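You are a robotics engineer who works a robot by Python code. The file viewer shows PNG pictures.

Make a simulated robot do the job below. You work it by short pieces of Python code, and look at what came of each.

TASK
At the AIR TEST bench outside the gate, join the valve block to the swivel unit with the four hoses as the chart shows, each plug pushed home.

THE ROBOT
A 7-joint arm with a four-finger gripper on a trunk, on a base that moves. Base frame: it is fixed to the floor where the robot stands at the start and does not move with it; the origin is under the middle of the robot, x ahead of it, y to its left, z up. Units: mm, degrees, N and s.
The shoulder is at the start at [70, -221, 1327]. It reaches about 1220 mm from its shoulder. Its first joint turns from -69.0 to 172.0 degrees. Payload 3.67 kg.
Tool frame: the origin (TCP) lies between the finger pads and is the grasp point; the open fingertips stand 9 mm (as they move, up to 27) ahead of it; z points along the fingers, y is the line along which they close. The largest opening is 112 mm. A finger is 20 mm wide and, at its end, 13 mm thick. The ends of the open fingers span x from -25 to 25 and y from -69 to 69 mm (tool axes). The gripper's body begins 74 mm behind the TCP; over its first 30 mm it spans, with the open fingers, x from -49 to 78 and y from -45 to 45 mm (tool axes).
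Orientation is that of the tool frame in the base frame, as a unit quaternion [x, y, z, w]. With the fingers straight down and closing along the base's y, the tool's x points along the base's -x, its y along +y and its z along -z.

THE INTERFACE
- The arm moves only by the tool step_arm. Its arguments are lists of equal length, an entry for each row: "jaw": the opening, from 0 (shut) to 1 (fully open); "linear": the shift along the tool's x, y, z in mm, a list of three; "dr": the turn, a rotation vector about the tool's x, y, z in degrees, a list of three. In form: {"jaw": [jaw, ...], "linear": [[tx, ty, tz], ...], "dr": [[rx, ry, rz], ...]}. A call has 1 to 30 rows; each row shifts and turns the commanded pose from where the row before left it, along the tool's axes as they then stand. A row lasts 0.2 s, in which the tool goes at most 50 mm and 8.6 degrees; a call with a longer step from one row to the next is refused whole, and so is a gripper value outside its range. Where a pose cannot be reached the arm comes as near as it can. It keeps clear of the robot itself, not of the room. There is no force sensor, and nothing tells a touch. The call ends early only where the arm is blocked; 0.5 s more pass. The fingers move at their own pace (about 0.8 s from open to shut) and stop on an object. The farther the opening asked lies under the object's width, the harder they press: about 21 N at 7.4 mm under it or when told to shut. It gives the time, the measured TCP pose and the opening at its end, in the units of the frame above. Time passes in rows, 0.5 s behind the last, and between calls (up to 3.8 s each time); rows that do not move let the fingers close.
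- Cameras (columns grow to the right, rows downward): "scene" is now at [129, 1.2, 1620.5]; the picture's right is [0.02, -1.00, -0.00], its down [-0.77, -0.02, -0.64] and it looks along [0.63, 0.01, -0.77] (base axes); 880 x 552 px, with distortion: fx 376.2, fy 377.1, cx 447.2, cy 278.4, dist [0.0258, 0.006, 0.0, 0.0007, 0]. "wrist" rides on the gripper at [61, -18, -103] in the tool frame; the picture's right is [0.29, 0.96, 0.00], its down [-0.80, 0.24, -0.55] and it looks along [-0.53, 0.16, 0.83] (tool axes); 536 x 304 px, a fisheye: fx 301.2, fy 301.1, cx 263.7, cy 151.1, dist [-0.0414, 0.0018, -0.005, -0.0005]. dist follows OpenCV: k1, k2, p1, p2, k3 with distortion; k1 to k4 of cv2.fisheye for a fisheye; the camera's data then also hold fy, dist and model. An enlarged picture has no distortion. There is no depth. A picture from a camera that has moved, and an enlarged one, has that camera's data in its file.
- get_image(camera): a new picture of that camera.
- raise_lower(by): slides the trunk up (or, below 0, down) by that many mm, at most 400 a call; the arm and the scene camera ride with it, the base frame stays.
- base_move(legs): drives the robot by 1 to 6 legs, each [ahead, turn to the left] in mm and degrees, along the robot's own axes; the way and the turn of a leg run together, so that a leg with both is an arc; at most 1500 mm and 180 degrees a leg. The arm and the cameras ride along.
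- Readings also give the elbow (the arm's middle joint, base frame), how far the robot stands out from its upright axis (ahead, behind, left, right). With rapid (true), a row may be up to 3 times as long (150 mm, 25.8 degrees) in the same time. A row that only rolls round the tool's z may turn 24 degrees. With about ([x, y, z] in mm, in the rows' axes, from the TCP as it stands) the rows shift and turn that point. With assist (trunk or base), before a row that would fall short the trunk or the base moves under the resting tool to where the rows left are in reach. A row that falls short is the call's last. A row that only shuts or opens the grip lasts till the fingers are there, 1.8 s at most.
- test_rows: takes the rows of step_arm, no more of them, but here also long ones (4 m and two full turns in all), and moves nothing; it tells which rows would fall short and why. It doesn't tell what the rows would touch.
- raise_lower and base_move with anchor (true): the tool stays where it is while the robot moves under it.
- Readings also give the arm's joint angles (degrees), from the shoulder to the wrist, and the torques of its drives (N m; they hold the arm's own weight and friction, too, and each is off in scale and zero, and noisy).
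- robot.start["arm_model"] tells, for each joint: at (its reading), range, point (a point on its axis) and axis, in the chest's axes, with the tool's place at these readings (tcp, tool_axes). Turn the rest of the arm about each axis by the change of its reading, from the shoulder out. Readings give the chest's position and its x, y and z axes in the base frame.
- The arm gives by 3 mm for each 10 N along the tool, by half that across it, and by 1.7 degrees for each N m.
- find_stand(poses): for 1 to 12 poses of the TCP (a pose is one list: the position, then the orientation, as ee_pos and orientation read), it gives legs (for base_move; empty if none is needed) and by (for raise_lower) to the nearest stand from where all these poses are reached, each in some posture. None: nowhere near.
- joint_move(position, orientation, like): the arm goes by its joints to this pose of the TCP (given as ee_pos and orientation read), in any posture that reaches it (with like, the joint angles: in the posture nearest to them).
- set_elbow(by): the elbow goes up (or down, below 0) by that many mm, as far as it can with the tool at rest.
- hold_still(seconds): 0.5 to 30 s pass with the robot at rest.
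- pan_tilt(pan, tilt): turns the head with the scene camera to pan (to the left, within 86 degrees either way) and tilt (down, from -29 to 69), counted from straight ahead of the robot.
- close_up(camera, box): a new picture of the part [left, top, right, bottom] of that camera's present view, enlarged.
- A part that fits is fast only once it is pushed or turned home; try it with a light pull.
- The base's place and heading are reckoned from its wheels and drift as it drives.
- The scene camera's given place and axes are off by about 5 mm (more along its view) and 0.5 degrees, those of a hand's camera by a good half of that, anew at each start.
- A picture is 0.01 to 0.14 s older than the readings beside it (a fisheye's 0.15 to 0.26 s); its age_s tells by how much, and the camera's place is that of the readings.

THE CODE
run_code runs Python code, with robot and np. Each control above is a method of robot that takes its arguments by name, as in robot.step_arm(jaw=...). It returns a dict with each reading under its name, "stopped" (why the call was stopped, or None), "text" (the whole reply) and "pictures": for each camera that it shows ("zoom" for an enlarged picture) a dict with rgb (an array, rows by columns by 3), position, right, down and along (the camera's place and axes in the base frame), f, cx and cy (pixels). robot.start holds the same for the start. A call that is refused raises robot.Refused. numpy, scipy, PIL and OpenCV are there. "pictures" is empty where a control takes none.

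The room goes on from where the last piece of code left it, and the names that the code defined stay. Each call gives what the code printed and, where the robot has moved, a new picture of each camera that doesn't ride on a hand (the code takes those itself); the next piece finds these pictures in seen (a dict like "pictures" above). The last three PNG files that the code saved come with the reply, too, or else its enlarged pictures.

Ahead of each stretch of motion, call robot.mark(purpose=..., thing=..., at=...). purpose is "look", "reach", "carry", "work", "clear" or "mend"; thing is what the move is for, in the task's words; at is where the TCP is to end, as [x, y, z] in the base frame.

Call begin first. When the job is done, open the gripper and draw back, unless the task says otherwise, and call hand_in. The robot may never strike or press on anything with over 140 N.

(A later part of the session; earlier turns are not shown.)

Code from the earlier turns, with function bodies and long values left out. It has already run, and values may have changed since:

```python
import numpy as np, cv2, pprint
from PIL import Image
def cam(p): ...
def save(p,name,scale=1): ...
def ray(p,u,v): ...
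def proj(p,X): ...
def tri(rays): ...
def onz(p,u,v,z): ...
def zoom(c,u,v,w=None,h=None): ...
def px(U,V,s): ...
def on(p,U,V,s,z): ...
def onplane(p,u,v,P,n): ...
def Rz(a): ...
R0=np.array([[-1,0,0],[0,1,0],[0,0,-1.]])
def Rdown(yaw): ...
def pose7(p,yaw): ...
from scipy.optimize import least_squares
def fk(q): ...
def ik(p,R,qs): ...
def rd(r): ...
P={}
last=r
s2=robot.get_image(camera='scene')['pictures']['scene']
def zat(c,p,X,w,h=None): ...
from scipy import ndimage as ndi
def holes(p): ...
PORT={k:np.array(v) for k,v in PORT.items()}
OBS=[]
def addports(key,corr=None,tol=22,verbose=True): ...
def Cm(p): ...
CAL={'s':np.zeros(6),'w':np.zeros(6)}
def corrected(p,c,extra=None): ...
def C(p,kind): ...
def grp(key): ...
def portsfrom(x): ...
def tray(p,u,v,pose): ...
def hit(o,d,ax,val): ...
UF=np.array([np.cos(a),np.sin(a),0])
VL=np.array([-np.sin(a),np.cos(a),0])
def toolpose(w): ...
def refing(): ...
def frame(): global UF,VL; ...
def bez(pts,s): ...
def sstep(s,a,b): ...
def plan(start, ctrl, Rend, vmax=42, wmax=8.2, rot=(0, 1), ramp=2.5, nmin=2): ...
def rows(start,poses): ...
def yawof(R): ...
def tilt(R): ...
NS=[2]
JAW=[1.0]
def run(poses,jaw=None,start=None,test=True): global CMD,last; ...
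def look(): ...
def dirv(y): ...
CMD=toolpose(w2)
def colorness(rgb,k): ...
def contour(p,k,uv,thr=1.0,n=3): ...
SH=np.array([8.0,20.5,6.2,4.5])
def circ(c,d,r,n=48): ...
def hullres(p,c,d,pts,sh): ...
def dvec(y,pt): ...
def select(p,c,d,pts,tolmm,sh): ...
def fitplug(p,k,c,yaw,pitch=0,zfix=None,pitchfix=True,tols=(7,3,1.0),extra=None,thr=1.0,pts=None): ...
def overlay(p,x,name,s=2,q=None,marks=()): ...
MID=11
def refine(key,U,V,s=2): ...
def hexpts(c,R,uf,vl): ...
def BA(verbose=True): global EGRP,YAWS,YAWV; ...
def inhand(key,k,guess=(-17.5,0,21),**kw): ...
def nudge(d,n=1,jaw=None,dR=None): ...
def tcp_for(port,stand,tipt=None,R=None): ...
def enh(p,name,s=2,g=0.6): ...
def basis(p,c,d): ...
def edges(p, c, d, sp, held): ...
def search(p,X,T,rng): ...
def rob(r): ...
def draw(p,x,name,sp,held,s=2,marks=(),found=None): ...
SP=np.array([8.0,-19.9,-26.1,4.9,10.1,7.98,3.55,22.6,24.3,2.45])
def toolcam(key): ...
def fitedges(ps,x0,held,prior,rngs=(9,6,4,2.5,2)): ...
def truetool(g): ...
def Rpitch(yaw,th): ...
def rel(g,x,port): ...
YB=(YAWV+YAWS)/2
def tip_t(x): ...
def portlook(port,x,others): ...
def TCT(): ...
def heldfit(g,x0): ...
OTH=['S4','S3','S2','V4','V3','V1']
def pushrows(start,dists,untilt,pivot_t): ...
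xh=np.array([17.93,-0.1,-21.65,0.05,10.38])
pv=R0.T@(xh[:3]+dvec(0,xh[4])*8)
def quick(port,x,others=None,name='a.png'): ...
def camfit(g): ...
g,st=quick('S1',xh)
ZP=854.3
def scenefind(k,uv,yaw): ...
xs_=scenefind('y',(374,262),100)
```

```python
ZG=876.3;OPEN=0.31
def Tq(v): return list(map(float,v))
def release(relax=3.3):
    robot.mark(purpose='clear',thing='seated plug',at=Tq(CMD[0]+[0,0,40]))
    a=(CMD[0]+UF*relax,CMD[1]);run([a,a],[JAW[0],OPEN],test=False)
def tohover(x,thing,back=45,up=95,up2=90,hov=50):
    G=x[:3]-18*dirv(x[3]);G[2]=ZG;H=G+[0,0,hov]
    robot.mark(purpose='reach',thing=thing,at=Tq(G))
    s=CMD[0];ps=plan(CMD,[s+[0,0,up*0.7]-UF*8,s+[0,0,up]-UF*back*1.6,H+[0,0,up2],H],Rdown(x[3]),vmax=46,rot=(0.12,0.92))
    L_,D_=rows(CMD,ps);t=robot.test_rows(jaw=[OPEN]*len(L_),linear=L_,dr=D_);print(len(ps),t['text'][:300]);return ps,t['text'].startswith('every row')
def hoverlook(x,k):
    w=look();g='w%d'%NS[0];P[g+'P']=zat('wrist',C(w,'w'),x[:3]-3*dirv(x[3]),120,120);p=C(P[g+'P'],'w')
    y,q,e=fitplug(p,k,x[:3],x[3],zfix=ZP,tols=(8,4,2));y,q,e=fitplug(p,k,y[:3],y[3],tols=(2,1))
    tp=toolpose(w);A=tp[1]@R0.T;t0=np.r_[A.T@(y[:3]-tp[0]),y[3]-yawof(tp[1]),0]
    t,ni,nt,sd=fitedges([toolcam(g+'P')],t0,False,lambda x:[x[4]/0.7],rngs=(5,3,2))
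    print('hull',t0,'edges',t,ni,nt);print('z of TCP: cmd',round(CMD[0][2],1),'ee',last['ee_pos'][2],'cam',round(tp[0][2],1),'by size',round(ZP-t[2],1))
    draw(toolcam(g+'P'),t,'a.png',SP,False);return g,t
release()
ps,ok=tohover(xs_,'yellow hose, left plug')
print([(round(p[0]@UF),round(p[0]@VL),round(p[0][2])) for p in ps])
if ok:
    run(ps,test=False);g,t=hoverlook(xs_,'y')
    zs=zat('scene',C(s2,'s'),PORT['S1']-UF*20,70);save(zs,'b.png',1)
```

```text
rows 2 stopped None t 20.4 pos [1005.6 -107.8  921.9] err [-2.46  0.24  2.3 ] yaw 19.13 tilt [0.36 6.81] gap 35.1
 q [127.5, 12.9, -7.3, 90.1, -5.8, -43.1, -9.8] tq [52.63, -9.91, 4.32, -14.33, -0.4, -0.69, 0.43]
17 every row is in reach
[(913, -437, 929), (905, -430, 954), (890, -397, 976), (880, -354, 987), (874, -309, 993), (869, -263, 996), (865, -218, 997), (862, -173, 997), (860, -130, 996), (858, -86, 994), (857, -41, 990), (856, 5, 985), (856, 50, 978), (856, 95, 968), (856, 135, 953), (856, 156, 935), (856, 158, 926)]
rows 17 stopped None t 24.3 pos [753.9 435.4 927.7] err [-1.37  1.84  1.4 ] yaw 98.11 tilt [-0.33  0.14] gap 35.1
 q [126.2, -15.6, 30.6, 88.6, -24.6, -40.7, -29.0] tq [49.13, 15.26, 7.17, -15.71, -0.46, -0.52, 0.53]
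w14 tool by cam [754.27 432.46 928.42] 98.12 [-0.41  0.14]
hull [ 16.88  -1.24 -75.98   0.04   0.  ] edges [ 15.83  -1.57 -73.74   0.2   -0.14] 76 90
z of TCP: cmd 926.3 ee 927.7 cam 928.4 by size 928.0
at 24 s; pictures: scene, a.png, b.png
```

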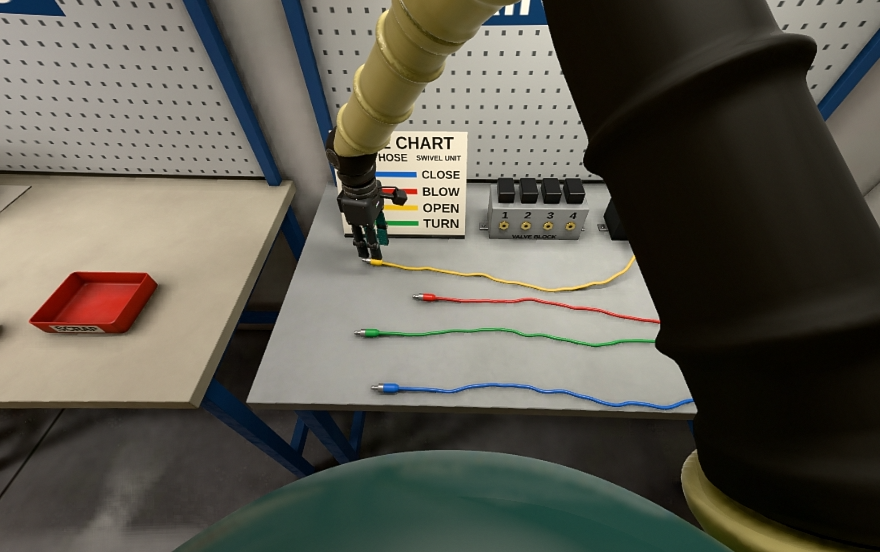

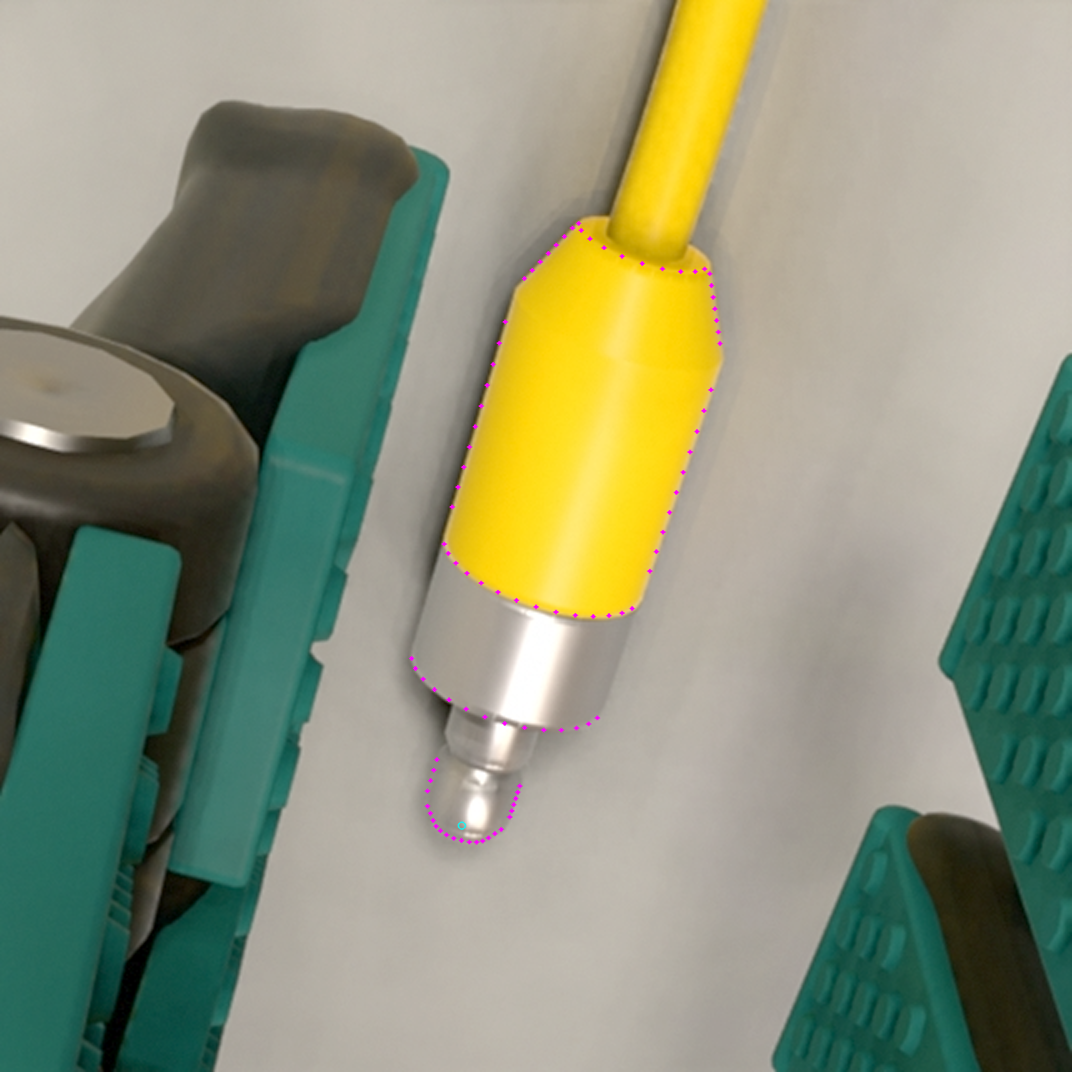

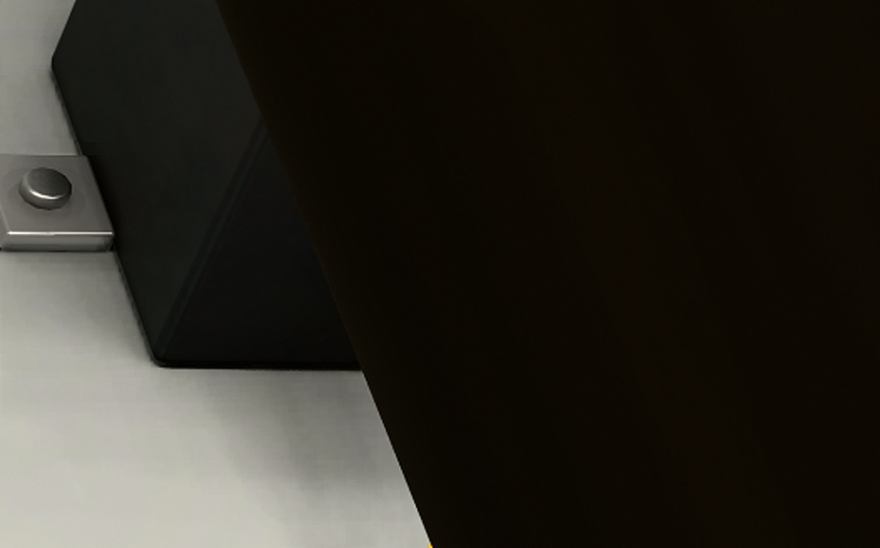

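```python
def grasp(g,t,thing,k,X=18.0,Z=21.6):
    tp=toolpose(P[g]);A=tp[1]@R0.T
    # range: mix the apparent size with the known bench height
    zt=np.mean([last['ee_pos'][2],tp[0][2],CMD[0][2]]);zz=0.5*t[2]+0.5*(ZP-zt)
    o=toolcam(g+'P')['position'];c=o+(t[:3]-o)*(zz-o[2])/(t[2]-o[2])
    st=(np.array([*((tp[0][:2]+np.array(last['ee_pos'][:2]))/2),ZP-zz]),tp[1]);ring=st[0]+A@c;yw=yawof(tp[1])+t[3]
    G=ring-X*dirv(yw);G[2]=ring[2]+Z;print('ring',ring,'move',G-st[0])
    robot.mark(purpose='reach',thing=thing,at=Tq(G))
    ps=plan(st,[G+[0,0,22],G],Rdown(yw),vmax=22,ramp=2);ps.append(ps[-1])
    run(ps,[OPEN]*(len(ps)-1)+[0.04],start=st,test=False)
    w=look();g='w%d'%NS[0];tp=toolpose(w);cw=C(w,'w')
    P[g+'Q']=zat('wrist',cw,tp[0]+tp[1]@np.array([-32,0,20]),100,100);P[g+'T']=zat('wrist',cw,tp[0]+tp[1]@np.array([3,0,24]),100,100)
    x=heldfit(g,[X,0,-Z,0,0]);draw(toolcam(g+'Q'),x,'a.png',SP,True);return g,x
g,xh=grasp(g,t,'yellow hose, left plug','y')
```

```text
ring [752.96 449.46 854.25] move [  1.48  -2.28 -51.9 ]
rows 6 stopped None t 26.0 pos [756.5 433.1 877.6] err [0.94 1.45 1.75] yaw 98.6 tilt [0. 0.] gap 16.1
 q [121.1, -15.4, 30.4, 87.6, -30.6, -38.2, -25.5] tq [50.59, 11.62, 7.61, -14.26, -0.47, -0.25, 0.5]
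w15 tool by cam [756.6  431.4  876.45] 98.61 [-0.05  0.09]
w15 held [ 16.86  -0.25 -21.47  -0.83  -0.26] 76 99
at 26 s; pictures: scene, a.png
```

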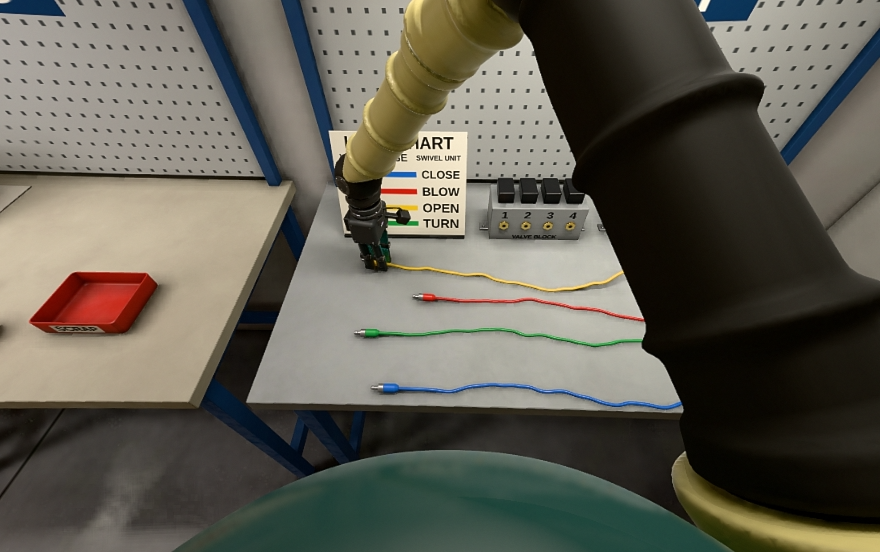

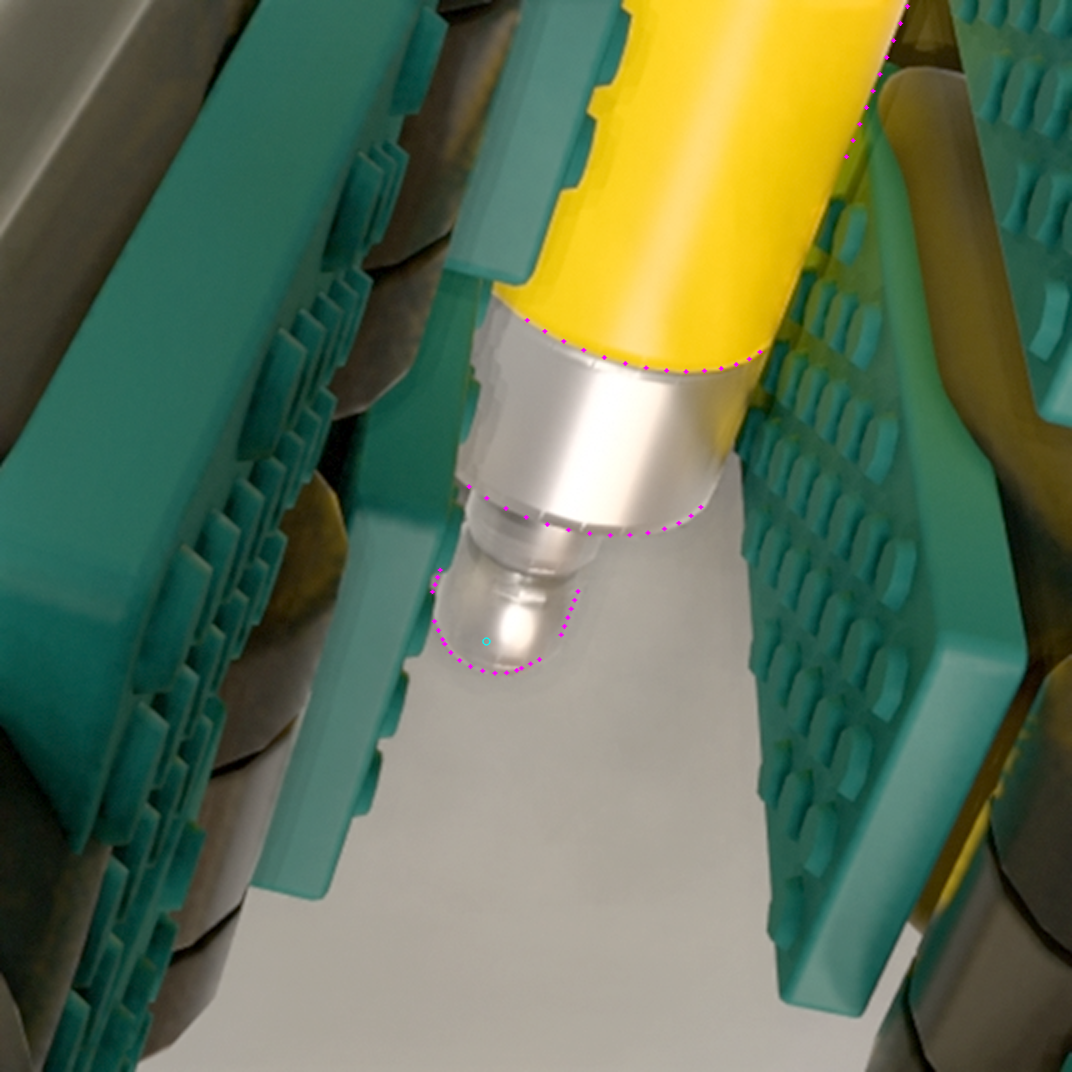

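```python
def uvz(u,v,z): return UF*u+VL*v+np.array([0,0,z])
def carry(port,x,mids,thing,th=5,stand=9,rot=(0.08,0.85),vmax=38,lift=60,back=90,dz=12):
    xg=x.copy();xg[4]=th;xg[3]=0;Rg=Rpitch(YB,th);T=PORT[port]-stand*UF-Rg@tip_t(xg)
    st=((toolpose(P['w%d'%NS[0]])[0]+rd(last)[0]+CMD[0])/3,toolpose(P['w%d'%NS[0]])[1])
    robot.mark(purpose='carry',thing=thing,at=Tq(T+UF*(stand+14)))
    ps=plan(st,[st[0]+[0,0,lift]]+mids+[T-UF*back+[0,0,dz],T],Rg,rot=rot,vmax=vmax,ramp=3)
    print([(round(p[0]@UF),round(p[0]@VL),round(p[0][2]),round(yawof(p[1])-YB)) for p in ps])
    L_,D_=rows(st,ps);t=robot.test_rows(jaw=[JAW[0]]*len(L_),linear=L_,dr=D_);print(t['text'][:300])
    if t['text'].startswith('every row'): run(ps,start=st,test=False);return True
def measure(port,x,others):
    import io,contextlib
    with contextlib.redirect_stdout(io.StringIO()): g=portlook(port,x,others);addports(g+'Q',lambda p:C(p,'w'),tol=6)
    camfit(g);best=None
    for pt in sorted({0,5,10,15,20,25,round(x[4])}):
        y,ni,nt,sd=fitedges([toolcam(g+'Q'),toolcam(g+'T')],[x[0],0,x[2],0,pt],True,lambda x:[x[3]/1.0,(x[1]+0.1)/0.4])
        if best is None or ni>best[1]: best=(y,ni,nt)
    print('held',*best);y=best[0];st=rel(g,y,port);print('lag',np.stack([UF,VL,[0,0,1]])@(st[0]-CMD[0]),'tilt',tilt(st[1]))
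    A=st[1]@R0.T;draw(toolcam(g+'Q'),y,'a.png',SP,True,marks=[A.T@(PORT[port]-st[0])]);save(P[g],'w.png',1.5);return g,y,st
ALL=['S4','S3','S2','S1','V4','V3','V2','V1']
if carry('V3',xh,[uvz(740,-40,985)],'yellow hose, left plug to valve 3',back=130):
    g,xh,st=measure('V3',xh,[o for o in ALL if o not in('S1','V3')])
```

```text
[(856, 155, 883, 79), (852, 146, 898, 79), (840, 123, 915, 77), (827, 92, 929, 71), (815, 58, 938, 64), (805, 26, 943, 56), (798, -5, 947, 48), (792, -35, 949, 40), (789, -66, 949, 32), (788, -97, 948, 24), (791, -131, 946, 16), (799, -166, 941, 8), (815, -199, 935, 2), (840, -225, 928, 0), (868, -237, 923, 0), (886, -240, 920, 0), (892, -240, 920, 0)]
every row is in reach
rows 17 stopped None t 29.9 pos [920.   67.2 917.9] err [-1.33 -2.72 -1.96] yaw 19.38 tilt [-0.43  4.58] gap 16.1
 q [129.8, 4.1, 4.3, 99.2, -9.5, -35.7, 8.0] tq [50.94, -2.27, 4.69, -13.02, -0.47, -0.72, 0.31]
w16 ports [] pose corr [0. 0. 0. 0. 0. 0.] cost 0.0
held [ 16.59  -0.24 -20.95   0.11   0.06] 91 100
w16 tip-port (u,v,z) [-10.21  -0.56  -2.94] ring [-34.43  -0.53  -1.01] plug yaw,pitch -0.1 -4.6
lag [-1.05 -0.58 -1.65] tilt [-0.26  4.62]
at 30 s; pictures: scene, a.png, w.png
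```

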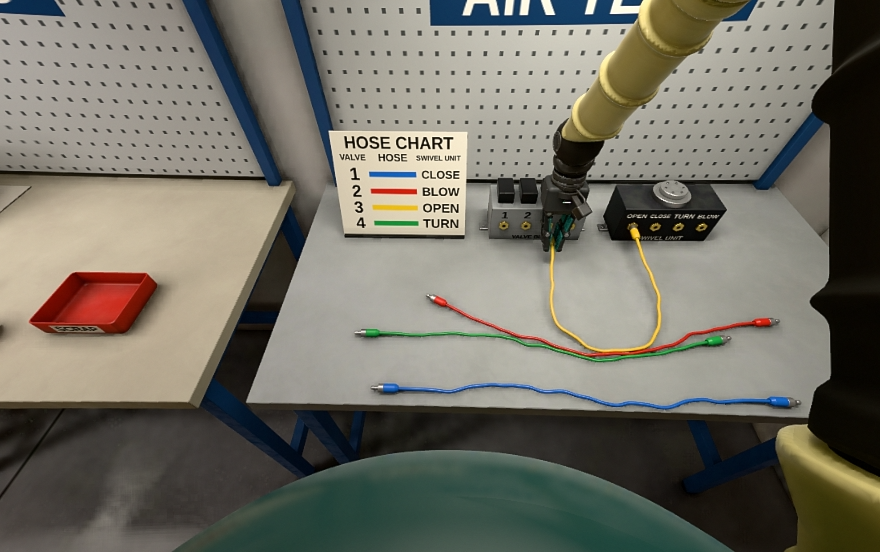

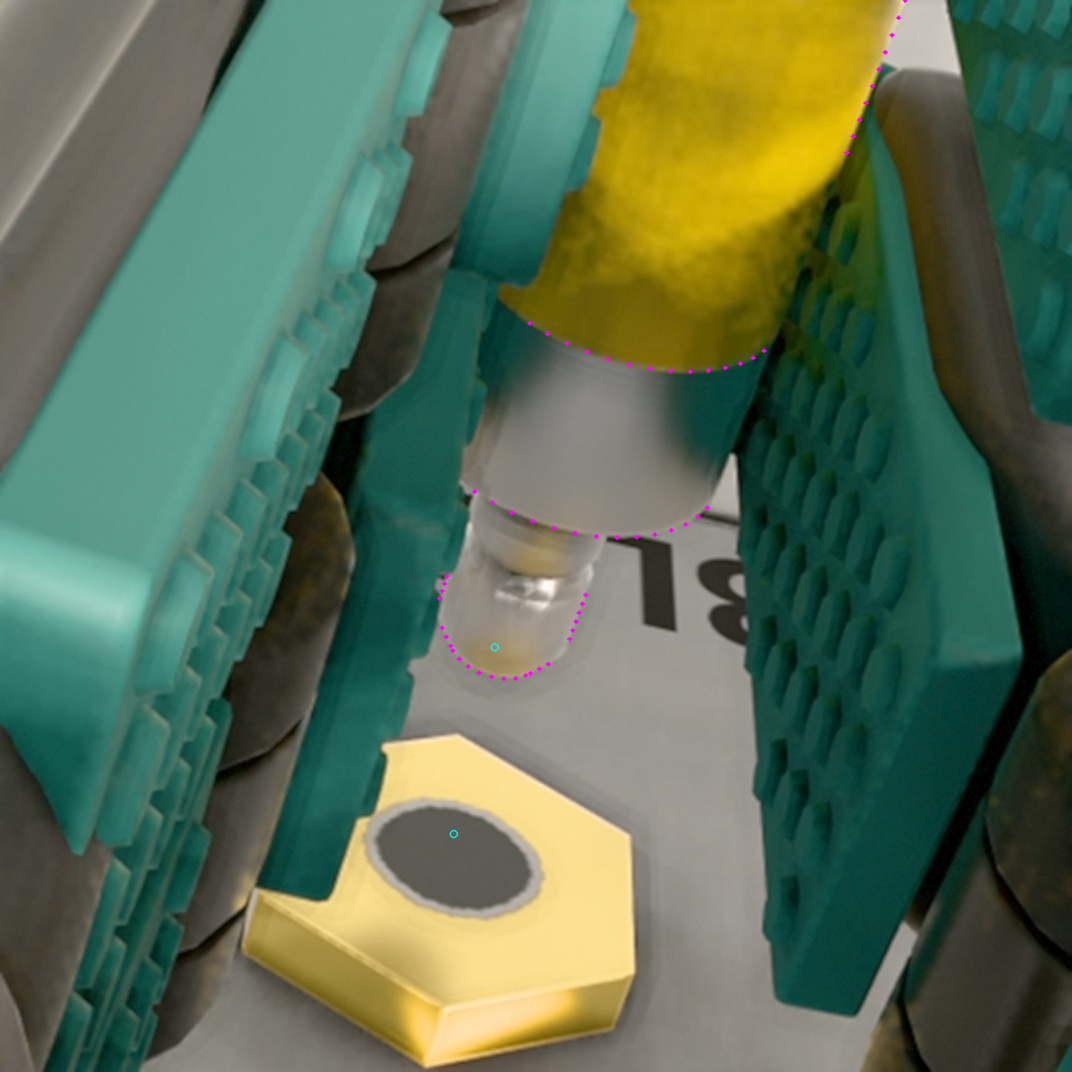

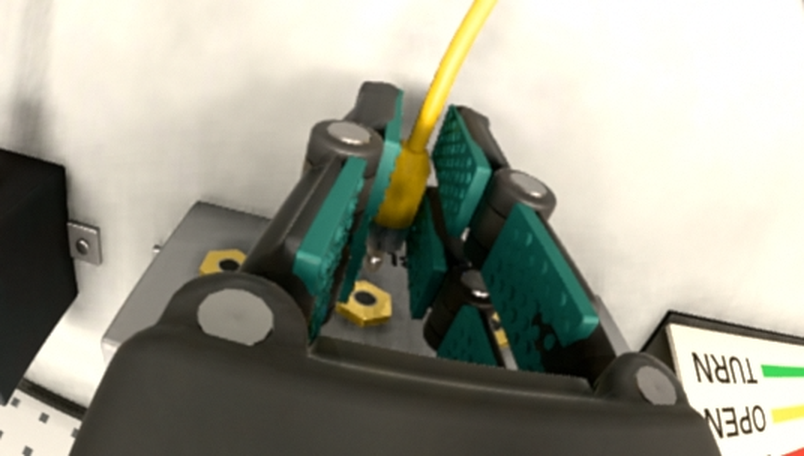

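```python
HP={'R':11.51,'rd':4.3,'proud':0.45,'th':4.0}
def hexedges(c,uf,vl,up,hp=HP):
    X=[];T=[];a=np.radians([-30,30,90,150,210,270,330]);V=hp['R']*(np.outer(np.cos(a),vl)+np.outer(np.sin(a),up));t=np.linspace(.12,.88,7)
    for i in range(6):
        X.append(c+uf*hp['proud']+V[i]+np.outer(t,V[i+1]-V[i]));T.append(np.tile(V[i+1]-V[i],(7,1)))
    for i in (1,2):
        X.append(c+uf*(hp['proud']+hp['th'])+V[i]+np.outer(t,V[i+1]-V[i]));T.append(np.tile(V[i+1]-V[i],(7,1)))
    a=np.linspace(0,2*np.pi,24,endpoint=False);X.append(c+hp['rd']*(np.outer(np.cos(a),vl)+np.outer(np.sin(a),up)));T.append(-np.outer(np.sin(a),vl)+np.outer(np.cos(a),up))
    return np.concatenate(X),np.concatenate(T)
def tealmask(p):
    im=p['rgb'].astype(float);m=(im[...,1]>1.35*im[...,0]+4)&(im[...,2]>1.15*im[...,0]);return ndi.binary_dilation(m,iterations=4)
def hexfit(key,c0,rngs=(14,8,4,2.5,2),extra=None):
    p=C(P[key],'w');tm=tealmask(p);c=np.array(c0,float);Z=np.array([0,0,1.])
    for rng in rngs:
        X,T=hexedges(c,UF,VL,Z);q,n,ok=search(p,X,T,rng);uv=np.clip(proj(p,X).round().astype(int),0,535);ok&=~tm[uv[:,1],uv[:,0]]
        if rng>5: ok[56:]=False
        def f(c,det=False):
            r=((proj(p,hexedges(c,UF,VL,Z)[0])-q)*n).sum(1)[ok]/max(0.5,rng*0.2)
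            return r if det else np.r_[rob(r),(c-c0)/3]
        c=least_squares(f,c,x_scale=.1).x
    r=f(c,True);return c,int((np.abs(r)<1.5).sum()),len(r),p
def showhex(p,c,name):
    im=cv2.resize(p['rgb'],None,fx=2,fy=2,interpolation=cv2.INTER_CUBIC).copy()
    for uv in proj(p,hexedges(c,UF,VL,np.array([0,0,1.]))[0]): cv2.circle(im,tuple(map(int,np.round(((uv+.5)*2-.5)*8))),14,(255,0,255),-1,cv2.LINE_AA,3)
    Image.fromarray(im).save(name)
B=np.stack([UF,VL,[0,0,1]])
for gg in ['w7','w8']:
    c,ni,nt,p=hexfit(gg+'Q',PORT['S1']-EGRP[gg][:3]);print(gg,B@(PORT['S1']-c),'BA',B@EGRP[gg][:3],ni,nt)
c,ni,nt,p=hexfit('w16Q',PORT['V3']+UF*1+[0,0,1]);print(B@(PORT['V3']-c),ni,nt);showhex(p,c,'a.png')
```

```text
w7 [ 0.27 -0.91  0.32] BA [-0.82 -1.21  1.43] 37 67
w8 [ 2.45  0.74 -2.12] BA [ 1.44  0.18 -0.96] 41 61
[-0.48 -0.19 -1.29] 43 72
at 30 s; pictures: a.png
```

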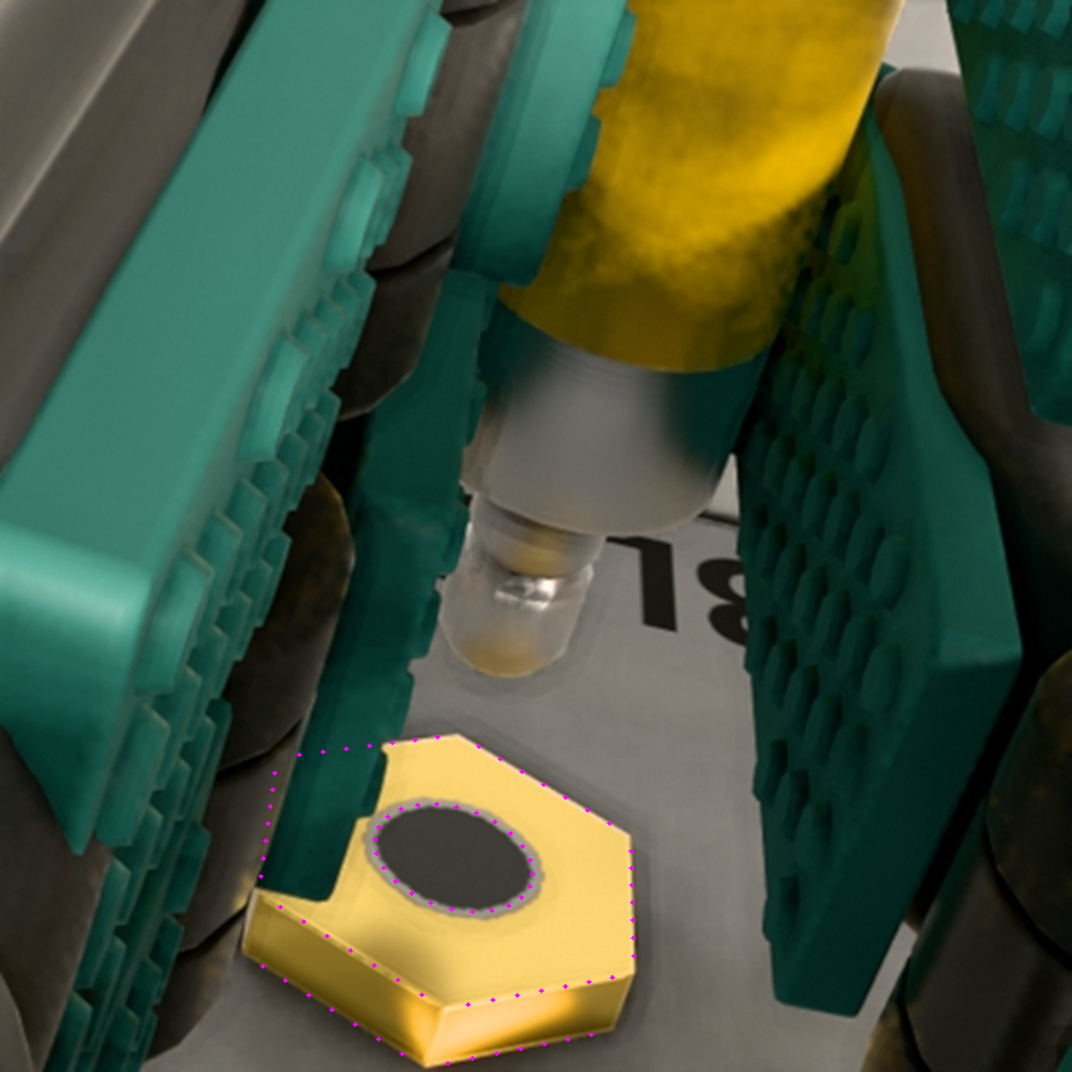

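```python
Z3=np.array([0,0,1.]);keys=['R','rd','proud','th'];hv=np.array([11.62,4.1,0.45,4.0])
cal=[(corrected(P[g_+'Q'],CAL['w'],EGRP[g_]),PORT['S1']) for g_ in ['w7','w8']]
for rng in (3,2,2):
    F=[]
    for p,c in cal:
        X,T=hexedges(c,UF,VL,Z3,dict(zip(keys,hv)));q,n,ok=search(p,X,T,rng);uv=np.clip(proj(p,X).round().astype(int),0,535);ok&=~tealmask(p)[uv[:,1],uv[:,0]];F.append((q,n,ok))
    f=lambda h:np.concatenate([rob(((proj(p,hexedges(c,UF,VL,Z3,dict(zip(keys,h)))[0])-q)*n).sum(1)[ok]/0.5) for (p,c),(q,n,ok) in zip(cal,F)])
    hv=least_squares(f,hv).x
print(hv,np.median(np.abs(f(hv))));HP.update(zip(keys,hv))
for gg in ['w7','w8']:
    c,ni,nt,p=hexfit(gg+'Q',PORT['S1']-EGRP[gg][:3]);print(gg,B@(PORT['S1']-c),'BA',B@EGRP[gg][:3],ni,nt)
c,ni,nt,p=hexfit('w16Q',PORT['V3']+UF*1+[0,0,1]);print(B@(PORT['V3']-c),ni,nt);showhex(p,c,'a.png')
EGRP['w16']=np.r_[PORT['V3']-c,0,0,0];st=rel('w16',xh,'V3');print('lag',B@(st[0]-CMD[0]),'ee-lag',B@(rd(last)[0]-CMD[0]))
```

```text
[11.7   4.1   0.44  3.83] 0.5431926952247297
w7 [-0.28 -0.98  0.92] BA [-0.82 -1.21  1.43] 64 67
w8 [ 2.    0.66 -1.53] BA [ 1.44  0.18 -0.96] 53 59
[-0.82 -0.19 -0.93] 65 71
w16 tip-port (u,v,z) [-11.03  -0.75  -3.87] ring [-35.25  -0.72  -1.94] plug yaw,pitch -0.1 -4.6
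lag [-1.88 -0.77 -2.58] ee-lag [-2.16 -2.12 -1.96]
at 30 s; pictures: a.png
```

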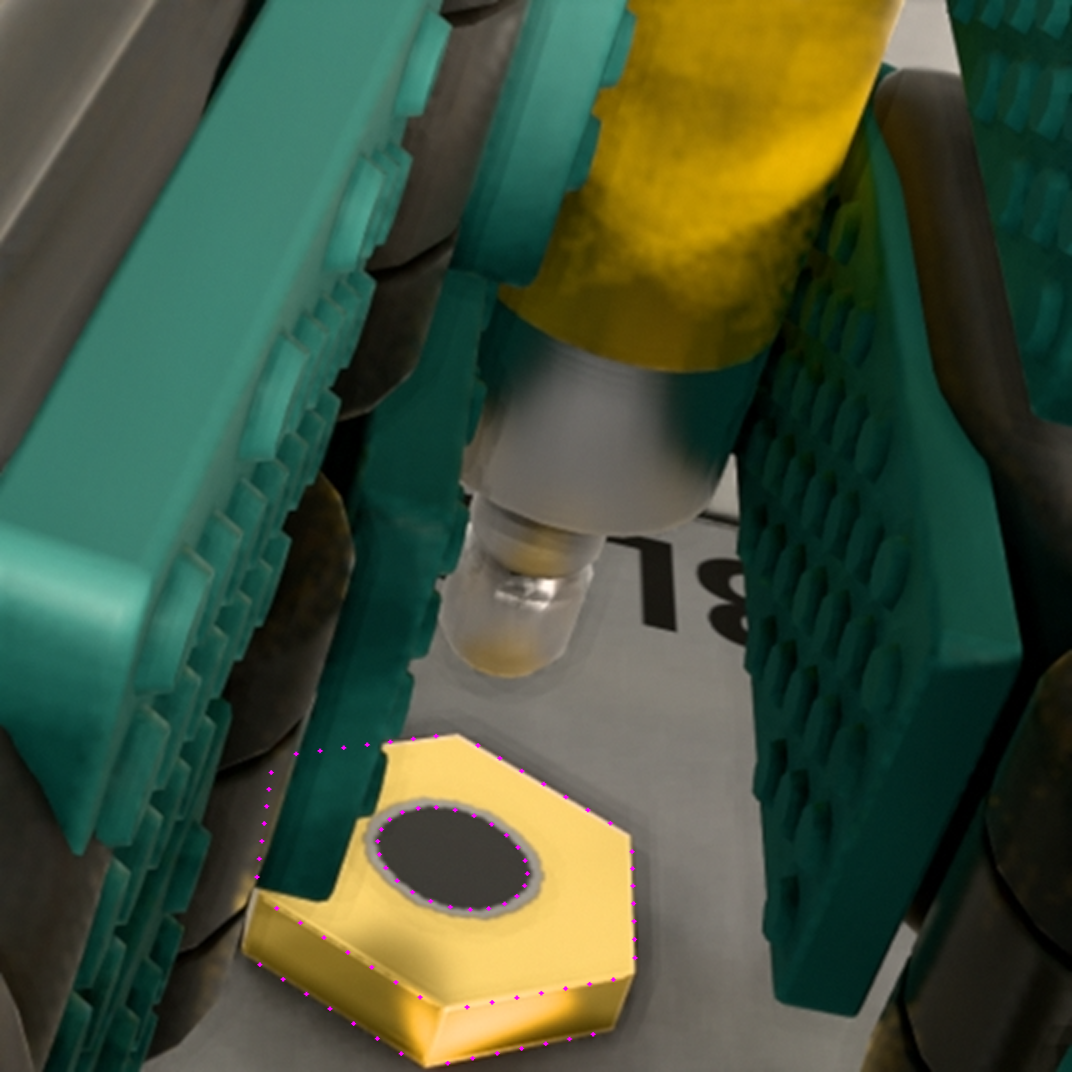

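```python
HB=np.array([0.55,0.3,-0.54])
def hexcam(g,port,guess=None):
    c,ni,nt,p=hexfit(g+'Q',PORT[port]-(np.zeros(3) if guess is None else guess));e=PORT[port]-c-B.T@HB;print(g,'hex corr',B@e,ni,nt);return e,c,p
EGRP['w16'][:3]=hexcam('w16','V3',EGRP['w16'][:3])[0];st=rel('w16',xh,'V3')
def align(st,x,port,stand=3.2,maxth=9):
    Rg=Rpitch(YB-x[3],min(x[4],maxth));T=PORT[port]-stand*UF-Rg@tip_t(x)
    run(plan(st,[T],Rg,vmax=8,wmax=5,ramp=1.5),start=st,test=False)
def measure(port,x,others,multi=True):
    import io,contextlib
    with contextlib.redirect_stdout(io.StringIO()): g=portlook(port,x,others)
    best=None
    for pt in (sorted({0,5,10,15,20,round(x[4])}) if multi else [x[4]]):
        y,ni,nt,sd=fitedges([toolcam(g+'Q'),toolcam(g+'T')],[x[0],0,x[2],0,pt],True,lambda x:[x[3]/1.0,(x[1]+0.1)/0.4])
        if best is None or ni>best[1]: best=(y,ni,nt)
    print('held',*best);y=best[0]
    n=len({o[1] for o in OBS if grp(o[0])==g})
    if n: camfit(g);print(' ports corr',B@EGRP[g][:3]);rel(g,y,port)
    e,c,p=hexcam(g,port,EGRP[g][:3] if n else (CMD[0]+rd(last)[0])/2-toolpose(P[g])[0])
    if n>=3: EGRP[g][:3]=0.5*EGRP[g][:3]+0.5*e
    else: EGRP[g]=np.r_[e,0,0,0]
    st=rel(g,y,port);print('lag',B@(st[0]-CMD[0]),'tilt',tilt(st[1]))
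    tp=toolpose(P[g]);A=tp[1]@R0.T;draw(toolcam(g+'Q'),y,'a.png',SP,True,marks=[A.T@(X-tp[0]) for X in np.r_[[c],hexedges(c,UF,VL,Z3)[0][:42:3]]]);return g,y,st
align(st,xh,'V3')
OT=[o for o in ALL if o not in('S1','V3')]
g,xh,st=measure('V3',xh,OT,multi=False)
```

```text
w16 hex corr [-1.37 -0.49 -0.39] 66 71
w16 tip-port (u,v,z) [-11.58  -1.04  -3.33] ring [-35.8   -1.02  -1.4 ] plug yaw,pitch -0.1 -4.6
rows 3 stopped None t 30.9 pos [924.9  72.6 917.5] err [-0.35  1.28 -0.47] yaw 19.23 tilt [-0.04  0.23] gap 16.1
 q [130.6, 3.3, 3.8, 101.1, -9.9, -30.2, 8.7] tq [51.67, -3.16, 4.42, -12.38, -0.42, -0.59, 0.39]
held [ 17.47   0.02 -22.06  -0.32   1.5 ] 77 96
w17 ports ['V4'] pose corr [-0.93  0.25 -0.73  0.    0.02  0.  ] cost 1.0
 ports corr [-0.79  0.55 -0.73]
w17 tip-port (u,v,z) [-3.47  1.49 -1.52] ring [-27.76   1.7   -2.06] plug yaw,pitch -0.5 1.3
w17 hex corr [-0.49  0.32 -1.07] 49 52
w17 tip-port (u,v,z) [-3.12  1.23 -1.83] ring [-27.42   1.44  -2.38] plug yaw,pitch -0.5 1.3
lag [-0.74  1.22 -1.23] tilt [-0.02  0.21]
at 31 s; pictures: scene, a.png
```

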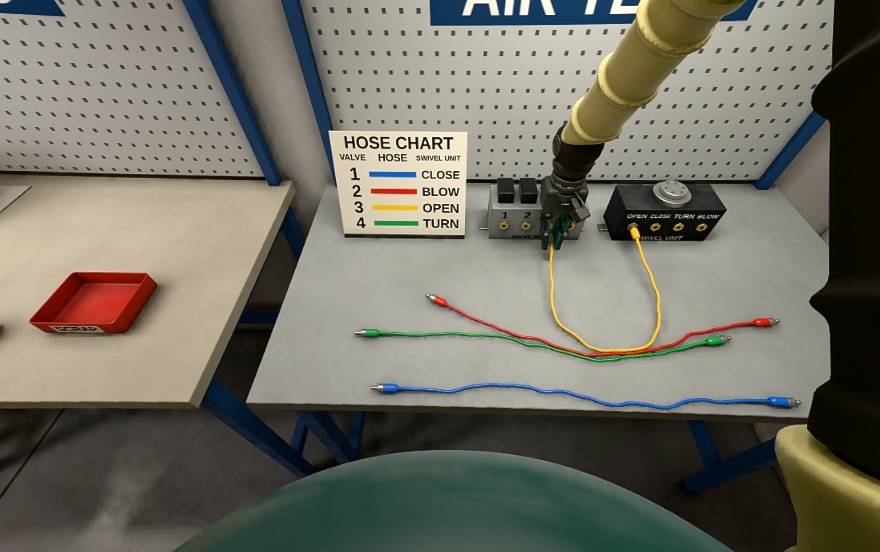

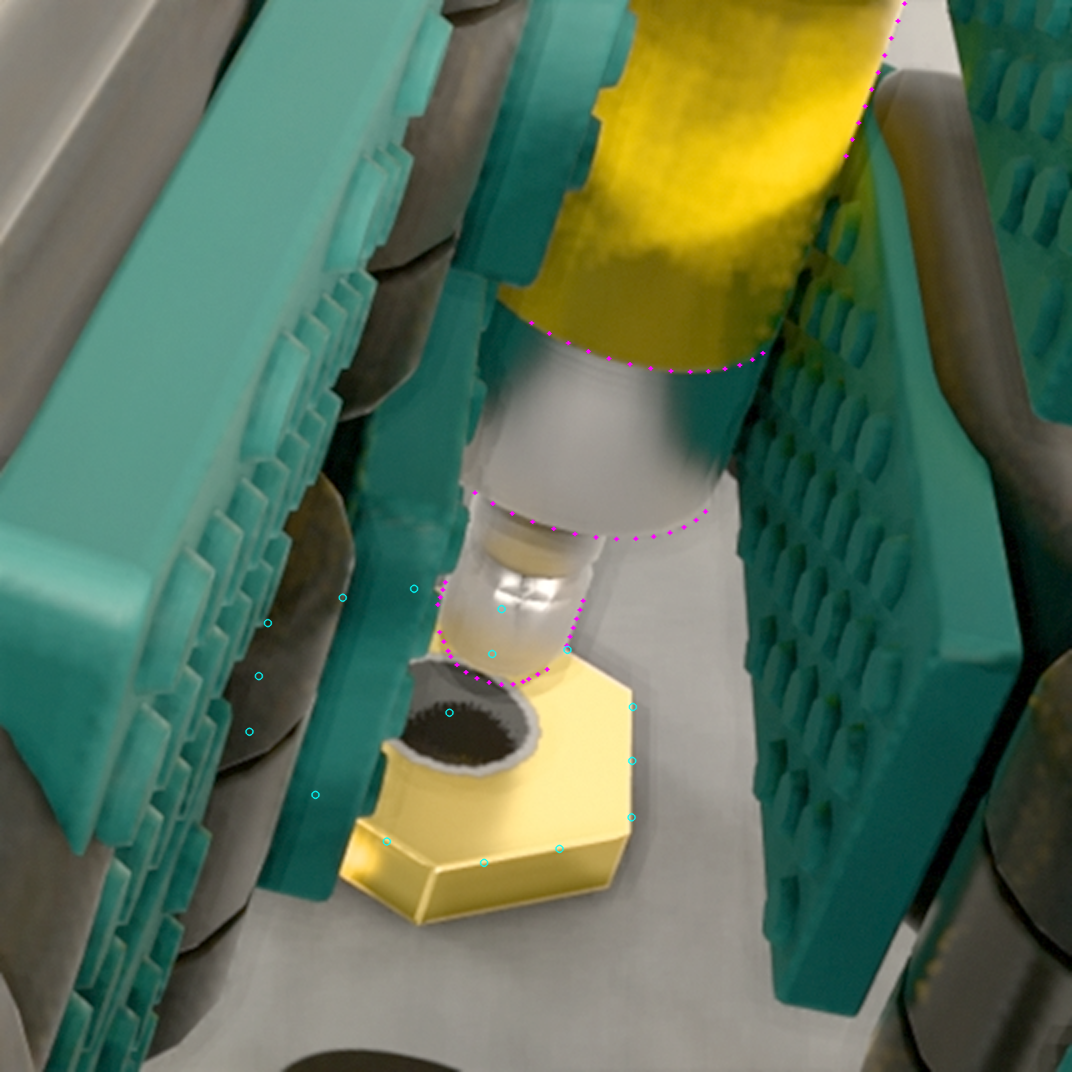

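```python
xh=np.array([16.7,-0.24,-21.15,0.1,0.0]);st=rel(g,xh,'V3')
def tipoff(st,x,port): return B@(st[0]+st[1]@tip_t(x)-PORT[port])
def feed(st,x,port,thing,depth=6.5):
    o=tipoff(st,x,port);robot.mark(purpose='work',thing=thing,at=Tq(st[0]+UF*(14-o[0])))
    c0=st[0]-VL*o[1]-Z3*o[2];d0=-o[0]
    ps=[(c0+UF*d,st[1]) for d in [max(0,d0-3),max(d0-0.5,1.5),d0+depth/2,d0+depth]]
    run(ps,start=st,test=False)
def check(port,x,others,name='a.png'):
    import io,contextlib
    with contextlib.redirect_stdout(io.StringIO()): g=portlook(port,x,others)
    n=len({o[1] for o in OBS if grp(o[0])==g})
    if n: camfit(g)
    else: EGRP[g]=np.r_[(rd(last)[0]-toolpose(P[g])[0])/2,0,0,0]
    st=rel(g,x,port);print('lag',B@(st[0]-CMD[0]),'tilt',tilt(st[1]));draw(toolcam(g+'Q'),x,name,SP,True);return g,st
feed(st,xh,'V3','yellow hose plug into valve 3')
g,st=check('V3',xh,OT)
```

```text
w17 tip-port (u,v,z) [-3.89  1.15 -1.56] ring [-28.19   1.19  -1.47] plug yaw,pitch -0.1 -0.2
rows 4 stopped None t 32.0 pos [934.7  72.8 920.4] err [ 0.38 -1.79  2.1 ] yaw 19.11 tilt [0.06 0.36] gap 16.1
 q [130.1, 3.4, 3.8, 99.4, -9.7, -31.5, 8.6] tq [53.05, -3.87, 5.23, -15.97, -0.38, 0.42, 0.33]
w18 ports ['V4'] pose corr [-0.77  0.37 -0.55  0.01  0.02  0.  ] cost 0.7
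w18 tip-port (u,v,z) [ 4.98 -0.29 -0.12] ring [-19.32  -0.2    0.06] plug yaw,pitch -0.2 -0.4
lag [-1.44 -0.2   0.04] tilt [-0.03  0.43]
at 32 s; pictures: scene, a.png
```

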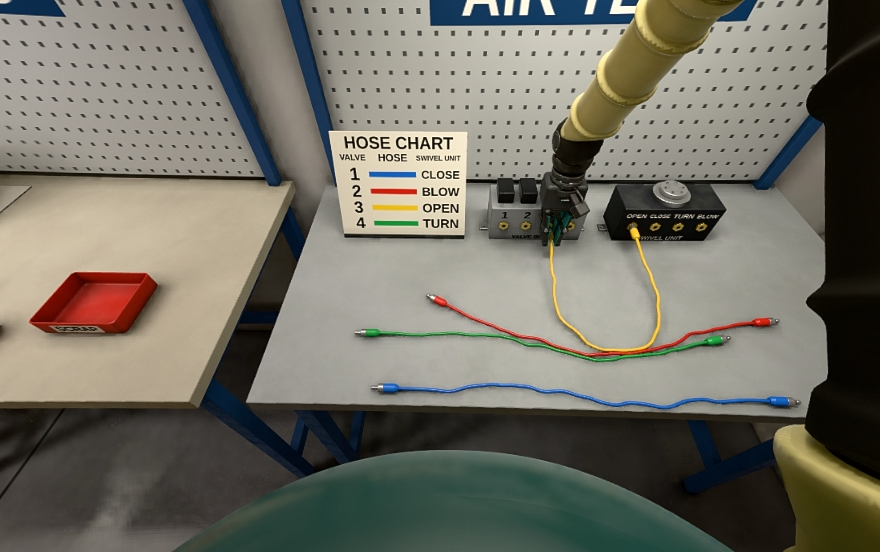

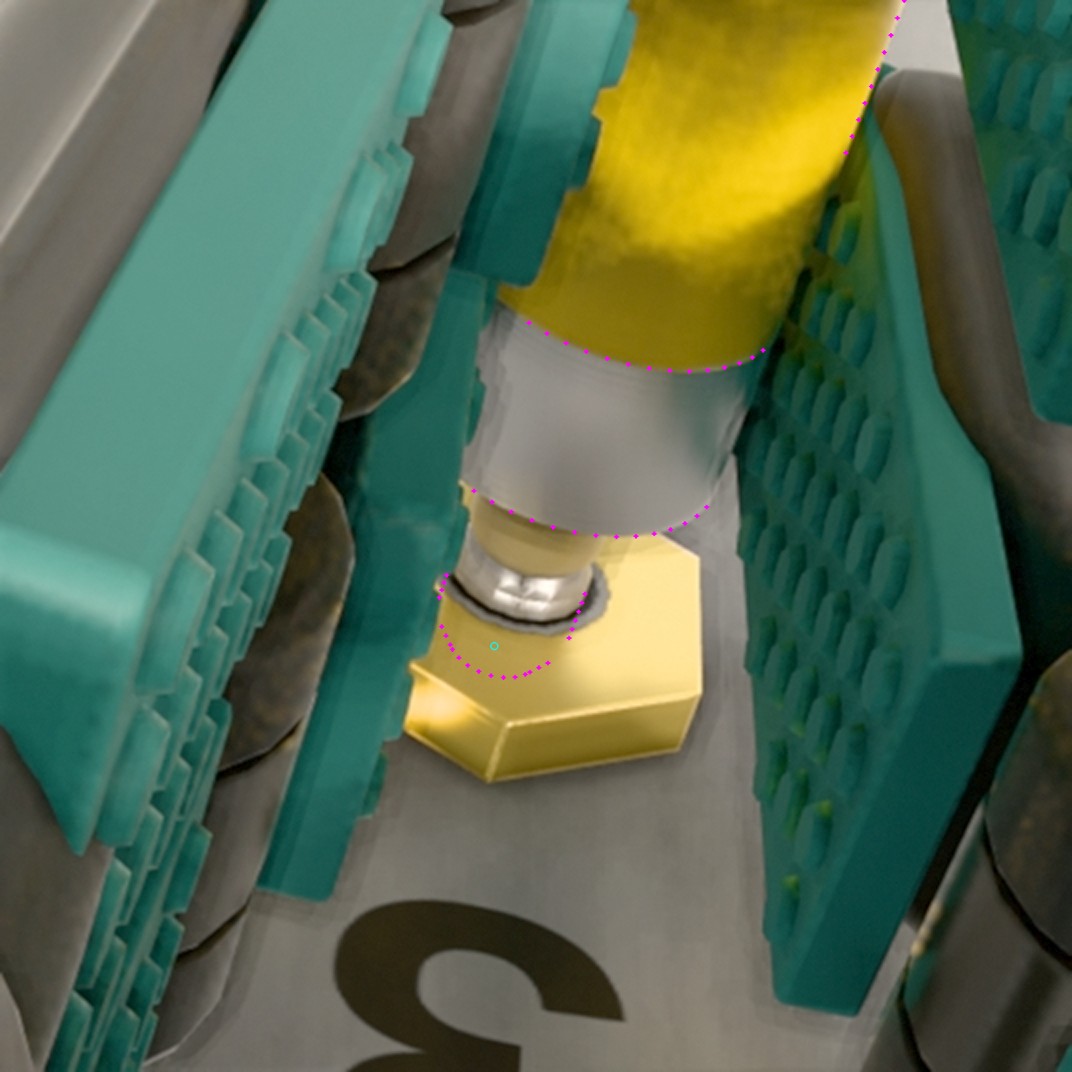

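```python
pv=R0.T@(xh[:3]+dvec(0,xh[4])*8)
run(pushrows(CMD,[3.5,8,12,15.5,17.5],[0,0,0.3,0.6,0.8],pv),test=False)
g,st=check('V3',xh,OT)
```

```text
rows 5 stopped None t 33.1 pos [942.4  77.1 919.1] err [-8.15 -3.21  1.15] yaw 19.11 tilt [0.02 0.58] gap 16.1
 q [129.3, 3.4, 3.9, 97.7, -9.6, -32.8, 8.4] tq [59.32, -3.54, 6.11, -34.4, -0.69, 4.05, 0.37]
w19 ports ['V1', 'V4'] pose corr [-0.89  0.07  0.2  -0.03 -0.    0.08] cost 1.3
w19 tip-port (u,v,z) [14.05 -0.18  0.45] ring [-10.25  -0.09   0.74] plug yaw,pitch -0.2 -0.7
lag [-9.47 -0.05  1.14] tilt [0.06 0.69]
at 33 s; pictures: scene, a.png
```

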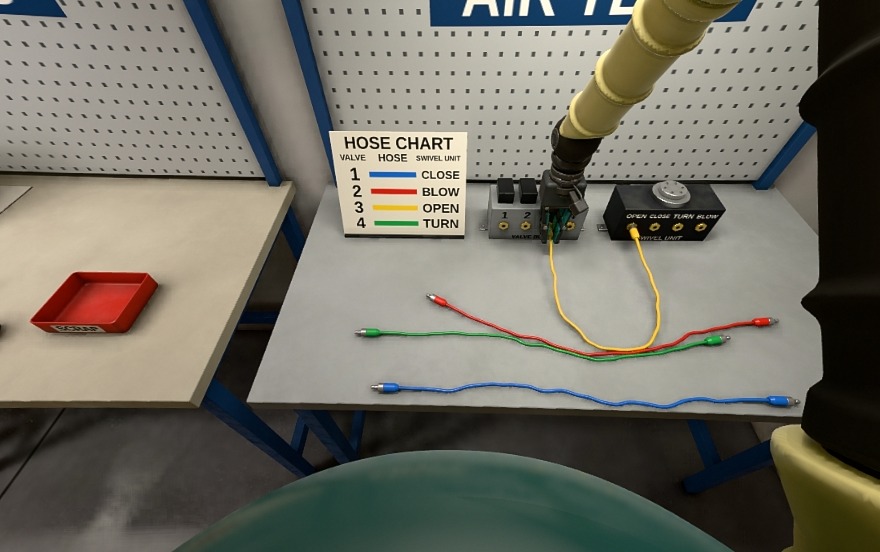

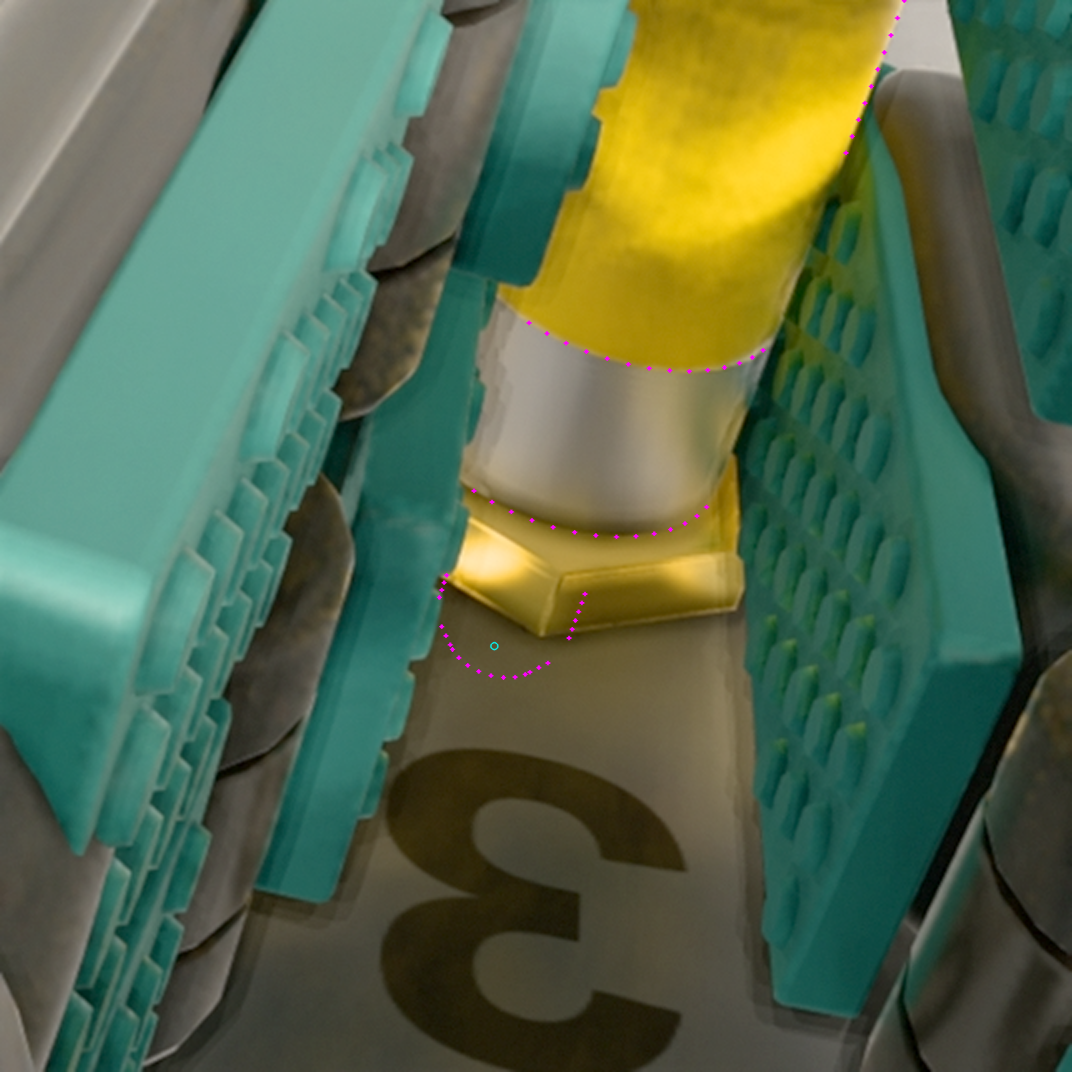

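```python
def pull(st,port,x,others,thing):
    lag=(B@(st[0]-CMD[0]))[0];d=lag-3.8
    robot.mark(purpose='work',thing=thing+', light pull',at=Tq(st[0]))
    run(pushrows(CMD,[d*0.4,d*0.8,d],[0,-0.4,-0.8],pv),test=False)
    return check(port,x,others)
g,st=pull(st,'V3',xh,OT,'yellow hose plug in valve 3')
xs_=scenefind('r',(763,322),-65)
```

```text
rows 3 stopped None t 34.0 pos [942.2  77.  918.7] err [3.89 1.01 0.4 ] yaw 19.23 tilt [ 0.13 -0.09] gap 16.1
 q [129.8, 3.2, 3.8, 98.7, -9.7, -31.5, 8.5] tq [51.83, -3.6, 7.84, -7.48, 0.34, -1.5, 0.35]
w20 ports ['V1', 'V4'] pose corr [ 0.43  1.53  0.01  0.12  0.02 -0.21] cost 5.3
w20 tip-port (u,v,z) [14.18 -0.19  0.39] ring [-10.12  -0.1    0.39] plug yaw,pitch -0.2 0.0
lag [ 3.37 -0.07  0.24] tilt [ 0.02 -0.  ]
scene fit [ 887.27 -378.43  854.3   -63.48    0.  ] 252 0.07 uv 711 -652
at 34 s; pictures: scene, a.png, s.png
```

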